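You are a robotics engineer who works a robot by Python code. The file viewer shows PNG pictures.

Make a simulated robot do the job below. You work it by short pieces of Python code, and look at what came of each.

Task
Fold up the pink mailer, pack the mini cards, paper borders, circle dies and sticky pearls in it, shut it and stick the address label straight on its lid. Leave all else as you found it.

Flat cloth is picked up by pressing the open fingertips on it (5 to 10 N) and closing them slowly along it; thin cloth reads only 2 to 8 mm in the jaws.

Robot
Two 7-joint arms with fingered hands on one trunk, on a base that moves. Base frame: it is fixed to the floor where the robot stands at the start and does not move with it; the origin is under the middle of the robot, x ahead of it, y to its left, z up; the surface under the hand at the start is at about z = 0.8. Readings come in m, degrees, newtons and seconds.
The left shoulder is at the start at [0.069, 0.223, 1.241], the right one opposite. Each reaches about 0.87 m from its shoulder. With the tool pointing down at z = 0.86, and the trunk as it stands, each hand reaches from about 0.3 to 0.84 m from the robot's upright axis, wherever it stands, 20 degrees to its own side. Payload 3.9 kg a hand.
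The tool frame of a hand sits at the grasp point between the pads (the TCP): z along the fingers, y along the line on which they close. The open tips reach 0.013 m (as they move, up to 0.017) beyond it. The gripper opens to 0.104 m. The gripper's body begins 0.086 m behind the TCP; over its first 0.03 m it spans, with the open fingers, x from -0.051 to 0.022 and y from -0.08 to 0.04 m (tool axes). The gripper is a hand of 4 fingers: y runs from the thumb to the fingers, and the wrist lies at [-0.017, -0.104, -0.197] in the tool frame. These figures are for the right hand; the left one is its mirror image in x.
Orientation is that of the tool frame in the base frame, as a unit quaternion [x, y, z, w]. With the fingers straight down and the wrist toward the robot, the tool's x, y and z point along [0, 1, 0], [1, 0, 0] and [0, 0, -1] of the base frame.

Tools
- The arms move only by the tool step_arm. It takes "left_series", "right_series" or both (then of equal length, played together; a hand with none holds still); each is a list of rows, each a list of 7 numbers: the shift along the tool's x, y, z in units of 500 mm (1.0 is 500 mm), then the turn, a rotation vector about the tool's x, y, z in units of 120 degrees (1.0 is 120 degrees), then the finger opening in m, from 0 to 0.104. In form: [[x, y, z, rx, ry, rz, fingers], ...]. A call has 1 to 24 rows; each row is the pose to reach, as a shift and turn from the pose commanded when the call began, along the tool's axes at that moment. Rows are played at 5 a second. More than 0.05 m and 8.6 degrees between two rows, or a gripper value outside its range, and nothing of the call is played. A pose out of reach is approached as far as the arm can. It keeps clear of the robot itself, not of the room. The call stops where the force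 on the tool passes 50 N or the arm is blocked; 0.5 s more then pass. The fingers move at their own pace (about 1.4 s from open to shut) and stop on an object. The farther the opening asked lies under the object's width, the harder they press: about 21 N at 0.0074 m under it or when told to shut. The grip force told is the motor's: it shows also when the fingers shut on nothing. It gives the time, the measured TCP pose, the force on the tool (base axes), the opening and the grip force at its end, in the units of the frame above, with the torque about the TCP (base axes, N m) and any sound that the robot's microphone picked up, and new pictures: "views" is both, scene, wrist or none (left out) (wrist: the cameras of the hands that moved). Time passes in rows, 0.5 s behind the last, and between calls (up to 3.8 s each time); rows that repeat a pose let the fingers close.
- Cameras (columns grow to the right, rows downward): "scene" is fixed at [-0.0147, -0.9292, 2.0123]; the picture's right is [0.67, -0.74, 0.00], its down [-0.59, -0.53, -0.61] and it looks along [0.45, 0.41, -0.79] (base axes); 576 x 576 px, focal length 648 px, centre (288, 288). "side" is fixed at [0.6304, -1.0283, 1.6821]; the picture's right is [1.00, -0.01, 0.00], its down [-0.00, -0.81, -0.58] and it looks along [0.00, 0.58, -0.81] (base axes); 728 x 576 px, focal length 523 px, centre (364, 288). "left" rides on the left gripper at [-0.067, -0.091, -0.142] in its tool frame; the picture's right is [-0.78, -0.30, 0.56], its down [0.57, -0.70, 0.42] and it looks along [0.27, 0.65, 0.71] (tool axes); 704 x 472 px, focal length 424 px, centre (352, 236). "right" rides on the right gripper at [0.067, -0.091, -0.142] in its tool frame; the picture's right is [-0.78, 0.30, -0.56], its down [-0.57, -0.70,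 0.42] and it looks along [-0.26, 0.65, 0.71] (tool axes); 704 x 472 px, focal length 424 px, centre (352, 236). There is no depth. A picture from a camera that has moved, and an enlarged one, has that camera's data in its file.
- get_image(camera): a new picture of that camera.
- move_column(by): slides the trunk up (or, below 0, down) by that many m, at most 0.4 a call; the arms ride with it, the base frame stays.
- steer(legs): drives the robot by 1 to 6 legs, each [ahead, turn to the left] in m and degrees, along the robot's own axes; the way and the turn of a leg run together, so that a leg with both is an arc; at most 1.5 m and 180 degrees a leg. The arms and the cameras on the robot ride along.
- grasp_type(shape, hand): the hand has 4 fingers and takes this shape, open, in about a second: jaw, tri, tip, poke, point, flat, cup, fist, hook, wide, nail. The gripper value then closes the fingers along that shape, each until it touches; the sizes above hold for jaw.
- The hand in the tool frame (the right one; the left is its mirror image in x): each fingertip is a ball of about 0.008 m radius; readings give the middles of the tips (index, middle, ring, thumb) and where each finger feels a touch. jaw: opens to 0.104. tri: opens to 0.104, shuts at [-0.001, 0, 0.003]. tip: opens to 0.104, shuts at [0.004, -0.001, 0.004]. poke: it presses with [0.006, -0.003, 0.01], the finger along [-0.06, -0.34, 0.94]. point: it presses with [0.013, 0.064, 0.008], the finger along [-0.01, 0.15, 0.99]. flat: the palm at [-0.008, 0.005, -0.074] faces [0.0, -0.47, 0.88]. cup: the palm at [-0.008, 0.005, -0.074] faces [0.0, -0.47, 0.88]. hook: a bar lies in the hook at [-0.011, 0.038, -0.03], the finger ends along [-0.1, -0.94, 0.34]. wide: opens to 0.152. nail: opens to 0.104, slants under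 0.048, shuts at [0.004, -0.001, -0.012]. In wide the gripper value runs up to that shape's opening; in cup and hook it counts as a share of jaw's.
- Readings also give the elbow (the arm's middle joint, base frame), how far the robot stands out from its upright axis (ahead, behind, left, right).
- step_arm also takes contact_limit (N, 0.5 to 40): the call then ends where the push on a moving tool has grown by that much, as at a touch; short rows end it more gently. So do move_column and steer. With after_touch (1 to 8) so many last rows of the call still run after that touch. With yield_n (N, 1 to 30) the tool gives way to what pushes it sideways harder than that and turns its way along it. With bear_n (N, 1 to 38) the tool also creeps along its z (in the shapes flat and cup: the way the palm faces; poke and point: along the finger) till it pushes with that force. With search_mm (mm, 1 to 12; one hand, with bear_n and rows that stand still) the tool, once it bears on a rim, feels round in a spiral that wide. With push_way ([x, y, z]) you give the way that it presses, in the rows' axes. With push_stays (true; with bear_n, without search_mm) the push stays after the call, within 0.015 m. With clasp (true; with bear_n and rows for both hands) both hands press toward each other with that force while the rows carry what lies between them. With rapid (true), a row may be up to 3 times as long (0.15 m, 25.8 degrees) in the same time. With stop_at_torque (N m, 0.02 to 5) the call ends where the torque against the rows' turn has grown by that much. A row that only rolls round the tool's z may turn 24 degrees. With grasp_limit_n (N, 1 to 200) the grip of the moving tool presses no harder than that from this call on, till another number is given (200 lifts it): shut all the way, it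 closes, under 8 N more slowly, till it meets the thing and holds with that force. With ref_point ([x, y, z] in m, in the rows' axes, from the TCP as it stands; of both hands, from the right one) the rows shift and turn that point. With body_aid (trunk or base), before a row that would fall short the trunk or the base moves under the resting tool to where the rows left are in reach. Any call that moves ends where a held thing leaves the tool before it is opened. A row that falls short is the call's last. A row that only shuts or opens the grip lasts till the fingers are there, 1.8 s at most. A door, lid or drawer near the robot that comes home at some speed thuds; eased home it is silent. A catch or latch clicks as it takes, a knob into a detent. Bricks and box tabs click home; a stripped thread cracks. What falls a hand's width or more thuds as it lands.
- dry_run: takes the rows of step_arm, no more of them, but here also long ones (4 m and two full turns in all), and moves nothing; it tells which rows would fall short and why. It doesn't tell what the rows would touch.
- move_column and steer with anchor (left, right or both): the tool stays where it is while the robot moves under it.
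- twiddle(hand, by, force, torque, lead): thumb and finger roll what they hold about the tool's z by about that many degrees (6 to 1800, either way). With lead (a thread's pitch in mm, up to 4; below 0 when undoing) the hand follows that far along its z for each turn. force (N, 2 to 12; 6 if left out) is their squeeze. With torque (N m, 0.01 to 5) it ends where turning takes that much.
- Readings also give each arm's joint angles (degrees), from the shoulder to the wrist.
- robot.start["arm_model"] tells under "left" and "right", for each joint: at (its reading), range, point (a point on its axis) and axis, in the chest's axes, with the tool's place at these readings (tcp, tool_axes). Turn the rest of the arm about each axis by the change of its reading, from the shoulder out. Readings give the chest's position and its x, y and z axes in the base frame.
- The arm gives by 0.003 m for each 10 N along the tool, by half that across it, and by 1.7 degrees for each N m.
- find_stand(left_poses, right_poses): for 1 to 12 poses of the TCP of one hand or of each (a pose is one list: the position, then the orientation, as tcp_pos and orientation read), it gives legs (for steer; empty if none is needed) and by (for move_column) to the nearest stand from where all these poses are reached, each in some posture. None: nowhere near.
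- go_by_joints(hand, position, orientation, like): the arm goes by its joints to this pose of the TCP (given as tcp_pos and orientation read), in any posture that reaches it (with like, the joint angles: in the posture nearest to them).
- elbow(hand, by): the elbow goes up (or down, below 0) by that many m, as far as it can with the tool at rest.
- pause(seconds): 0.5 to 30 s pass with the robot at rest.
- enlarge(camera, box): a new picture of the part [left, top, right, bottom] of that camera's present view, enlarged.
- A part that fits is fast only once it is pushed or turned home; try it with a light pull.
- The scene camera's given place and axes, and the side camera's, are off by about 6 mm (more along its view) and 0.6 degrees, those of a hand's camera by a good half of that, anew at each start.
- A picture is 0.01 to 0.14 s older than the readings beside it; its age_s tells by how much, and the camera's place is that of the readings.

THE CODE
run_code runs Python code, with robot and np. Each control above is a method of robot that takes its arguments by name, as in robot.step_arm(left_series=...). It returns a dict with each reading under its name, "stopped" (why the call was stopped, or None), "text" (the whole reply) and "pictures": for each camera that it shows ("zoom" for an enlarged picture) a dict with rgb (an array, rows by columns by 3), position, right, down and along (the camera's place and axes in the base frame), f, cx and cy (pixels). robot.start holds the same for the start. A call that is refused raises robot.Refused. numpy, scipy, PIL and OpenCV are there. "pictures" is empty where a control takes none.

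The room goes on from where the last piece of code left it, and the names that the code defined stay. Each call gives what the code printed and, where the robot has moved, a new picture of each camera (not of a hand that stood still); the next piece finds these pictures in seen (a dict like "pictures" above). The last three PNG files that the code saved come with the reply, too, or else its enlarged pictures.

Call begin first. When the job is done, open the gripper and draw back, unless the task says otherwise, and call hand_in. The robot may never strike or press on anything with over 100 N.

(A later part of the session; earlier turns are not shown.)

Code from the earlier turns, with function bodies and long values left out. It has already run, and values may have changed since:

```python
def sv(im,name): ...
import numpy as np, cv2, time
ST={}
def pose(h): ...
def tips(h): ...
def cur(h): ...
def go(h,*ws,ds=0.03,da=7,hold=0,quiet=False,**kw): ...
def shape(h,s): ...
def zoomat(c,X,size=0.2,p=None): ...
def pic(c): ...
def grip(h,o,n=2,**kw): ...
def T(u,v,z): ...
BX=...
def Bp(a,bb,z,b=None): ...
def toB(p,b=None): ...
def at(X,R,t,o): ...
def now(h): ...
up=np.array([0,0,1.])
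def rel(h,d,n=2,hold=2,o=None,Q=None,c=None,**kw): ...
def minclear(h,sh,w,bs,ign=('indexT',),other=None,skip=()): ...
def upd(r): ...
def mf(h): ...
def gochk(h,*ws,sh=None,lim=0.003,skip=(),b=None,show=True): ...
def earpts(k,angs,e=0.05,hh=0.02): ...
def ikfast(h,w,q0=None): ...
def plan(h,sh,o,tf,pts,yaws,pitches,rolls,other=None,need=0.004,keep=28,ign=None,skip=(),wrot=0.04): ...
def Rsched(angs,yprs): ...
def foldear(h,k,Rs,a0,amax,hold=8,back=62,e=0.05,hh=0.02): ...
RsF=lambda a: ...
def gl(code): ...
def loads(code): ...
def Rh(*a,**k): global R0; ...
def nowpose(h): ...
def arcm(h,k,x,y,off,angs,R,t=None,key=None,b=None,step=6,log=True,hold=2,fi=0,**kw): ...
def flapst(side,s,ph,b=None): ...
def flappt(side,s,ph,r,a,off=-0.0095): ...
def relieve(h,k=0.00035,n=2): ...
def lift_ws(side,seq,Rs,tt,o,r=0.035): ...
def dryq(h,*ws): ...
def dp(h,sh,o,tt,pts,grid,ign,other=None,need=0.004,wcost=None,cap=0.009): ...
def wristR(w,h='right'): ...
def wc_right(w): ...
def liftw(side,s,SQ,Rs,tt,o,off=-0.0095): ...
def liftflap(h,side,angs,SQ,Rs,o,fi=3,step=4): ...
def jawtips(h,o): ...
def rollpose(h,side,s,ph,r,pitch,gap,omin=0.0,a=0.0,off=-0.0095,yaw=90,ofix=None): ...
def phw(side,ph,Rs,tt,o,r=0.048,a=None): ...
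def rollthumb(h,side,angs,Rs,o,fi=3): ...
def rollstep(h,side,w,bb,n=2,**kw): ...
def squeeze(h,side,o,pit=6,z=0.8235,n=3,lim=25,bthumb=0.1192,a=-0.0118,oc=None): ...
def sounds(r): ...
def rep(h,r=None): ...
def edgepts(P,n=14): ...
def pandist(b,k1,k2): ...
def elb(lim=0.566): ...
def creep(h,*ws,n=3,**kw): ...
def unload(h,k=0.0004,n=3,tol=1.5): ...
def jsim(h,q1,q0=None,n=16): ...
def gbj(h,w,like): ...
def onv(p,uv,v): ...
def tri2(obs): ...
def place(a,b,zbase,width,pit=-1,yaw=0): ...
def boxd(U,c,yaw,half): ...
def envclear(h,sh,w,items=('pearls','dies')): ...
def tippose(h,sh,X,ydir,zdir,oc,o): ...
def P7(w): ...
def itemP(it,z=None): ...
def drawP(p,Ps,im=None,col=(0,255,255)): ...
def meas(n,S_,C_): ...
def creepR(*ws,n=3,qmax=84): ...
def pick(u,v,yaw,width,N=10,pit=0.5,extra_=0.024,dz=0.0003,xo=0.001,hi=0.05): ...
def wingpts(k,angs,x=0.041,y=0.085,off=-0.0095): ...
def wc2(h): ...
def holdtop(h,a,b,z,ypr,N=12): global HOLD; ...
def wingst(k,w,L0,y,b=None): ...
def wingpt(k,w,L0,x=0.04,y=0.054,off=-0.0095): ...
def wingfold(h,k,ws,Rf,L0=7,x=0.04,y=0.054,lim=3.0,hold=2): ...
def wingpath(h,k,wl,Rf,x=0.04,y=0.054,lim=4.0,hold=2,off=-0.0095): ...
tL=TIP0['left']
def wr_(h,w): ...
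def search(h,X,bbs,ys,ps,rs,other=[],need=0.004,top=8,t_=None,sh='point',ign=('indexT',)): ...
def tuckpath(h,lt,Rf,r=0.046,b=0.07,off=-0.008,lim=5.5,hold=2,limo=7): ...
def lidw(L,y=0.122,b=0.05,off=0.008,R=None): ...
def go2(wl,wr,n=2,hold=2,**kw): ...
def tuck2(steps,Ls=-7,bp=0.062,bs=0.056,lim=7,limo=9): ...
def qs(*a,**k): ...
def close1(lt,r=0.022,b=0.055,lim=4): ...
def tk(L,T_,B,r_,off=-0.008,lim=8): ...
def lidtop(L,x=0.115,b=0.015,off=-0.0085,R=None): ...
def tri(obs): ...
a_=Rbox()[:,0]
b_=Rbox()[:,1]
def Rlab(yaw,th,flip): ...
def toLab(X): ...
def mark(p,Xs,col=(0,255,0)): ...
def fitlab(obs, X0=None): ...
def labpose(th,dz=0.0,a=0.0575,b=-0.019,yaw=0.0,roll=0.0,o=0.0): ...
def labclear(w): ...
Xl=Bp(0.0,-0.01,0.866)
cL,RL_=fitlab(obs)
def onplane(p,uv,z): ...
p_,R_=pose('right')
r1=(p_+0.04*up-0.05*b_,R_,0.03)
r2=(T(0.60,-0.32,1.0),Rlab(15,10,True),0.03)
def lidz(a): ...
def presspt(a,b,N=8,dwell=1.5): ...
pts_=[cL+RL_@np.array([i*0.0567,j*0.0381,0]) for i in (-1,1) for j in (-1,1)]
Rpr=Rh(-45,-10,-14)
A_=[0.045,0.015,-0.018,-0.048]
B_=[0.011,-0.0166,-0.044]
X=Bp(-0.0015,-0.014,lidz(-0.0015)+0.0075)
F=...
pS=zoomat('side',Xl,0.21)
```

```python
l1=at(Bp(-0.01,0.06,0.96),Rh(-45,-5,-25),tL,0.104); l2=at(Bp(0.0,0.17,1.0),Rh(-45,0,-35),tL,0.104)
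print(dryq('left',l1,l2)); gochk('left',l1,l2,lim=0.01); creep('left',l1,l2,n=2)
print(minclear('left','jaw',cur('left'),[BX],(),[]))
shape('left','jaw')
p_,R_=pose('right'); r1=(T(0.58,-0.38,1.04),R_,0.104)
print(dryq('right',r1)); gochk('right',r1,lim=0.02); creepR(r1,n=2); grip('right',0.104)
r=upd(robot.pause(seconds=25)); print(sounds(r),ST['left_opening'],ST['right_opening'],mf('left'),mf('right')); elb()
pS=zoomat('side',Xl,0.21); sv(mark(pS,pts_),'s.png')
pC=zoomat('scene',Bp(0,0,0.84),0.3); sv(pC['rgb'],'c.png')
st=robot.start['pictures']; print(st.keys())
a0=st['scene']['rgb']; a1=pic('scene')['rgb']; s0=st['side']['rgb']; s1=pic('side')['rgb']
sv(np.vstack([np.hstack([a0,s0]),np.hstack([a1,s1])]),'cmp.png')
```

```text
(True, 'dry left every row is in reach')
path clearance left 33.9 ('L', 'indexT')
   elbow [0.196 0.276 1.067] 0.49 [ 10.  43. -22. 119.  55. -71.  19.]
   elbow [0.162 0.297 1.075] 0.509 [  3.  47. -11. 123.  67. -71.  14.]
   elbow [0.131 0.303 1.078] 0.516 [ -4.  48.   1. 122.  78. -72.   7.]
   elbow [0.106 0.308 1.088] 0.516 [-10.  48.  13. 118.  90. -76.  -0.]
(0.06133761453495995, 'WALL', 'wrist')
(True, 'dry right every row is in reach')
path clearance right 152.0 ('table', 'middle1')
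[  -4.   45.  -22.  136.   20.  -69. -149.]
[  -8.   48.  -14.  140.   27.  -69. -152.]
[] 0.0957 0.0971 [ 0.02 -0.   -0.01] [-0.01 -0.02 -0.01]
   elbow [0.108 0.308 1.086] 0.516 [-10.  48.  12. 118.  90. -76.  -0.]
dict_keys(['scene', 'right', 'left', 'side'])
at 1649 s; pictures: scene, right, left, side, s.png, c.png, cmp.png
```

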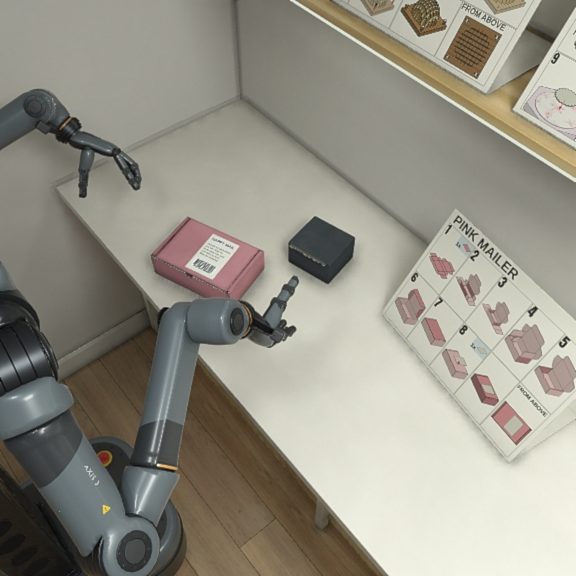

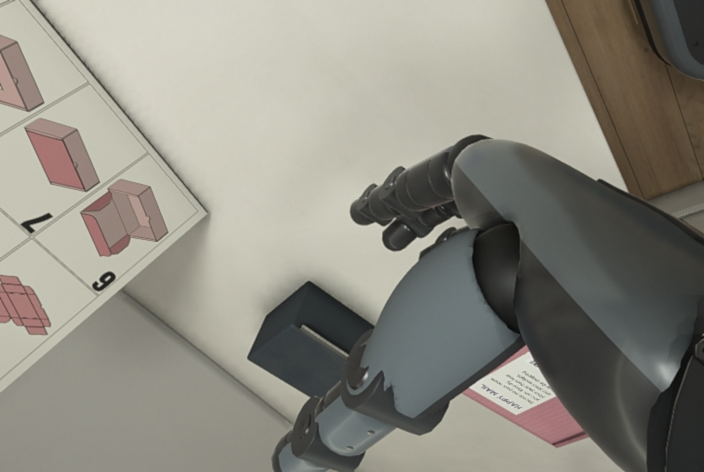

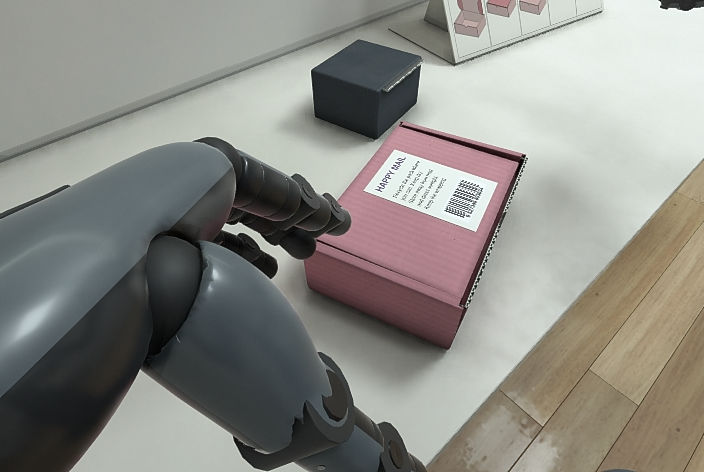

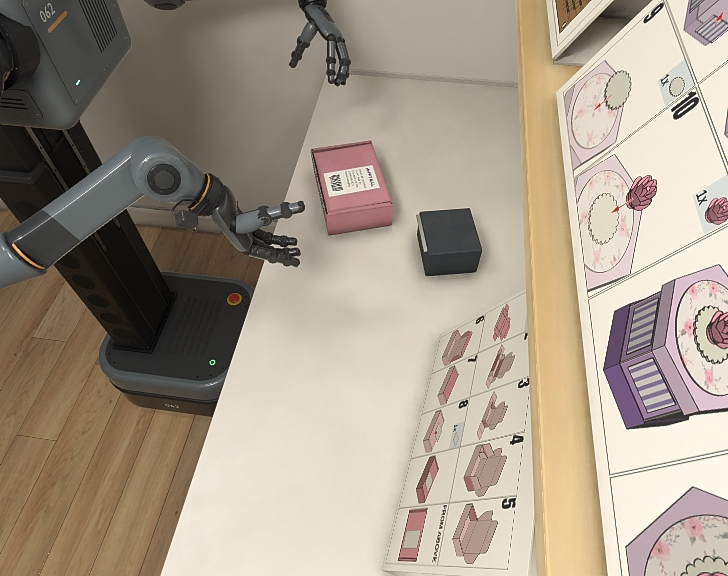

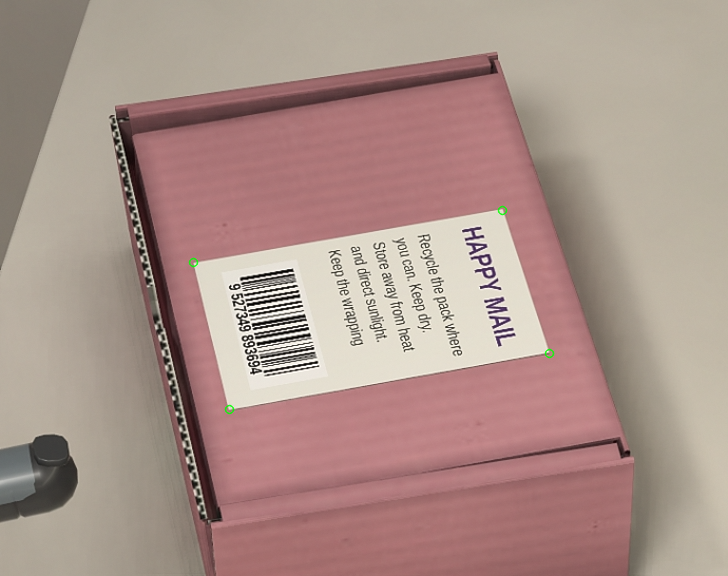

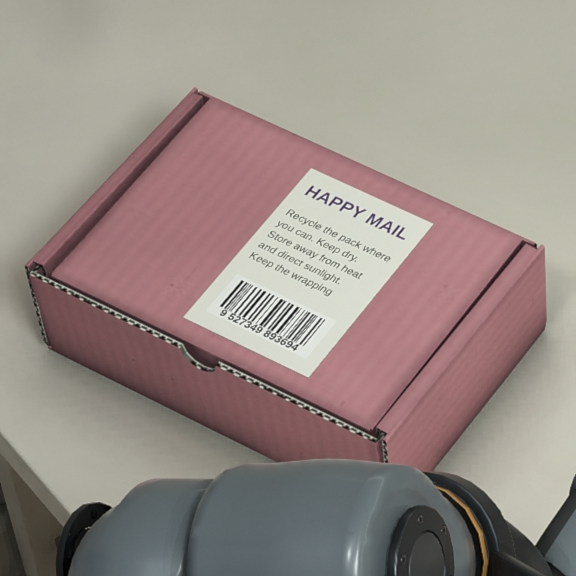

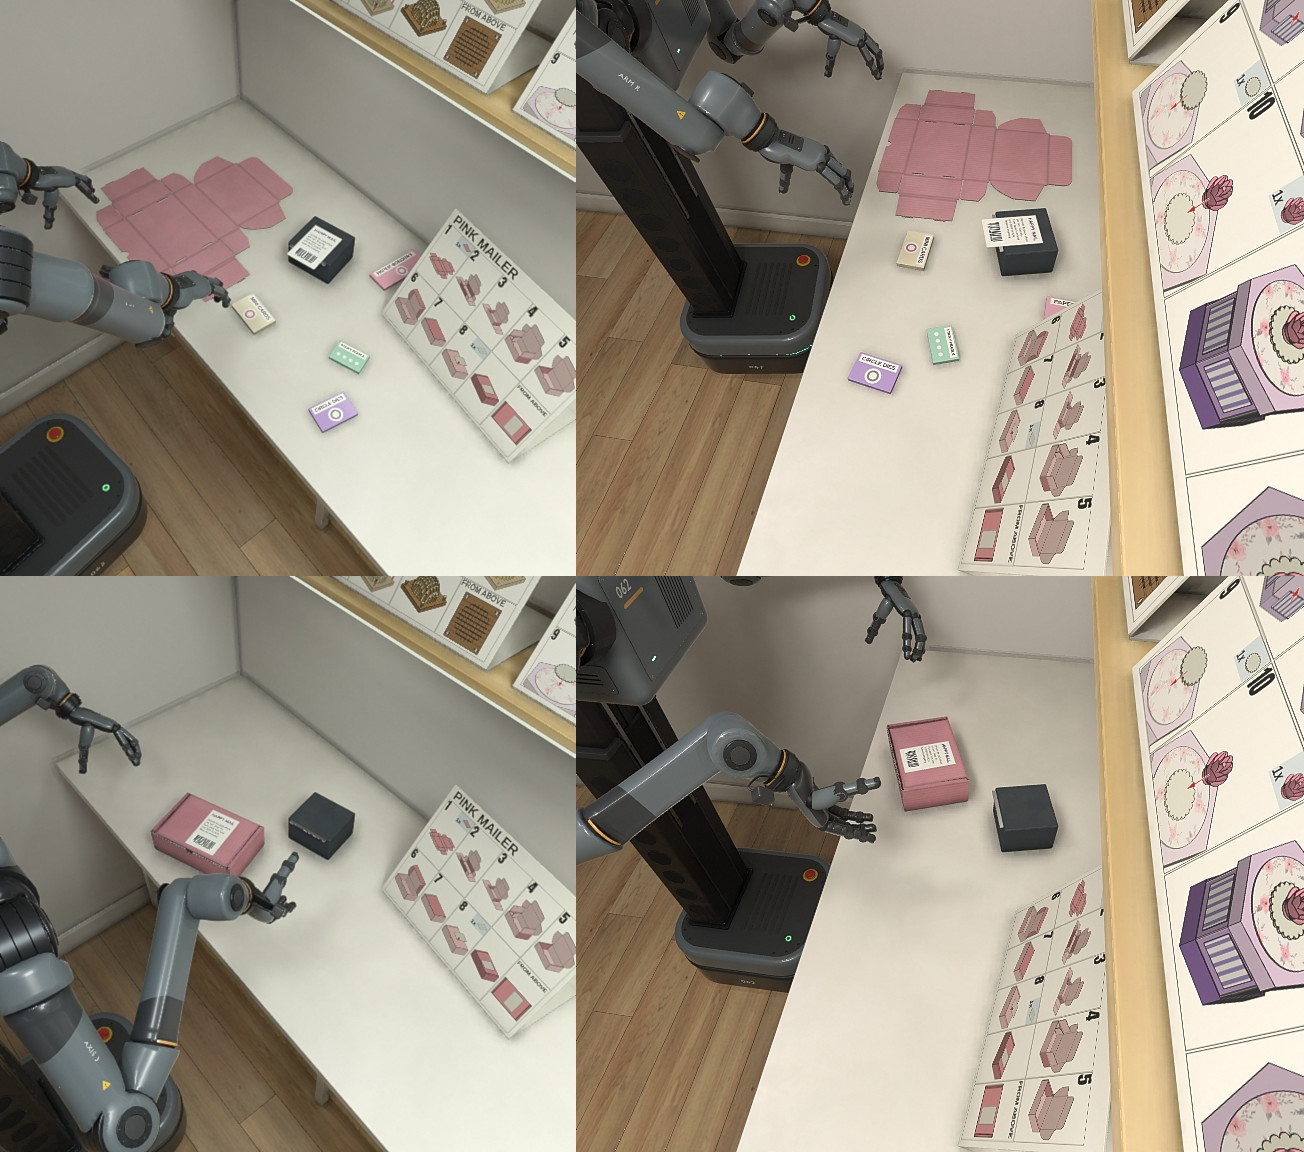

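Request:
hand_in()

```text
Handed in.
```

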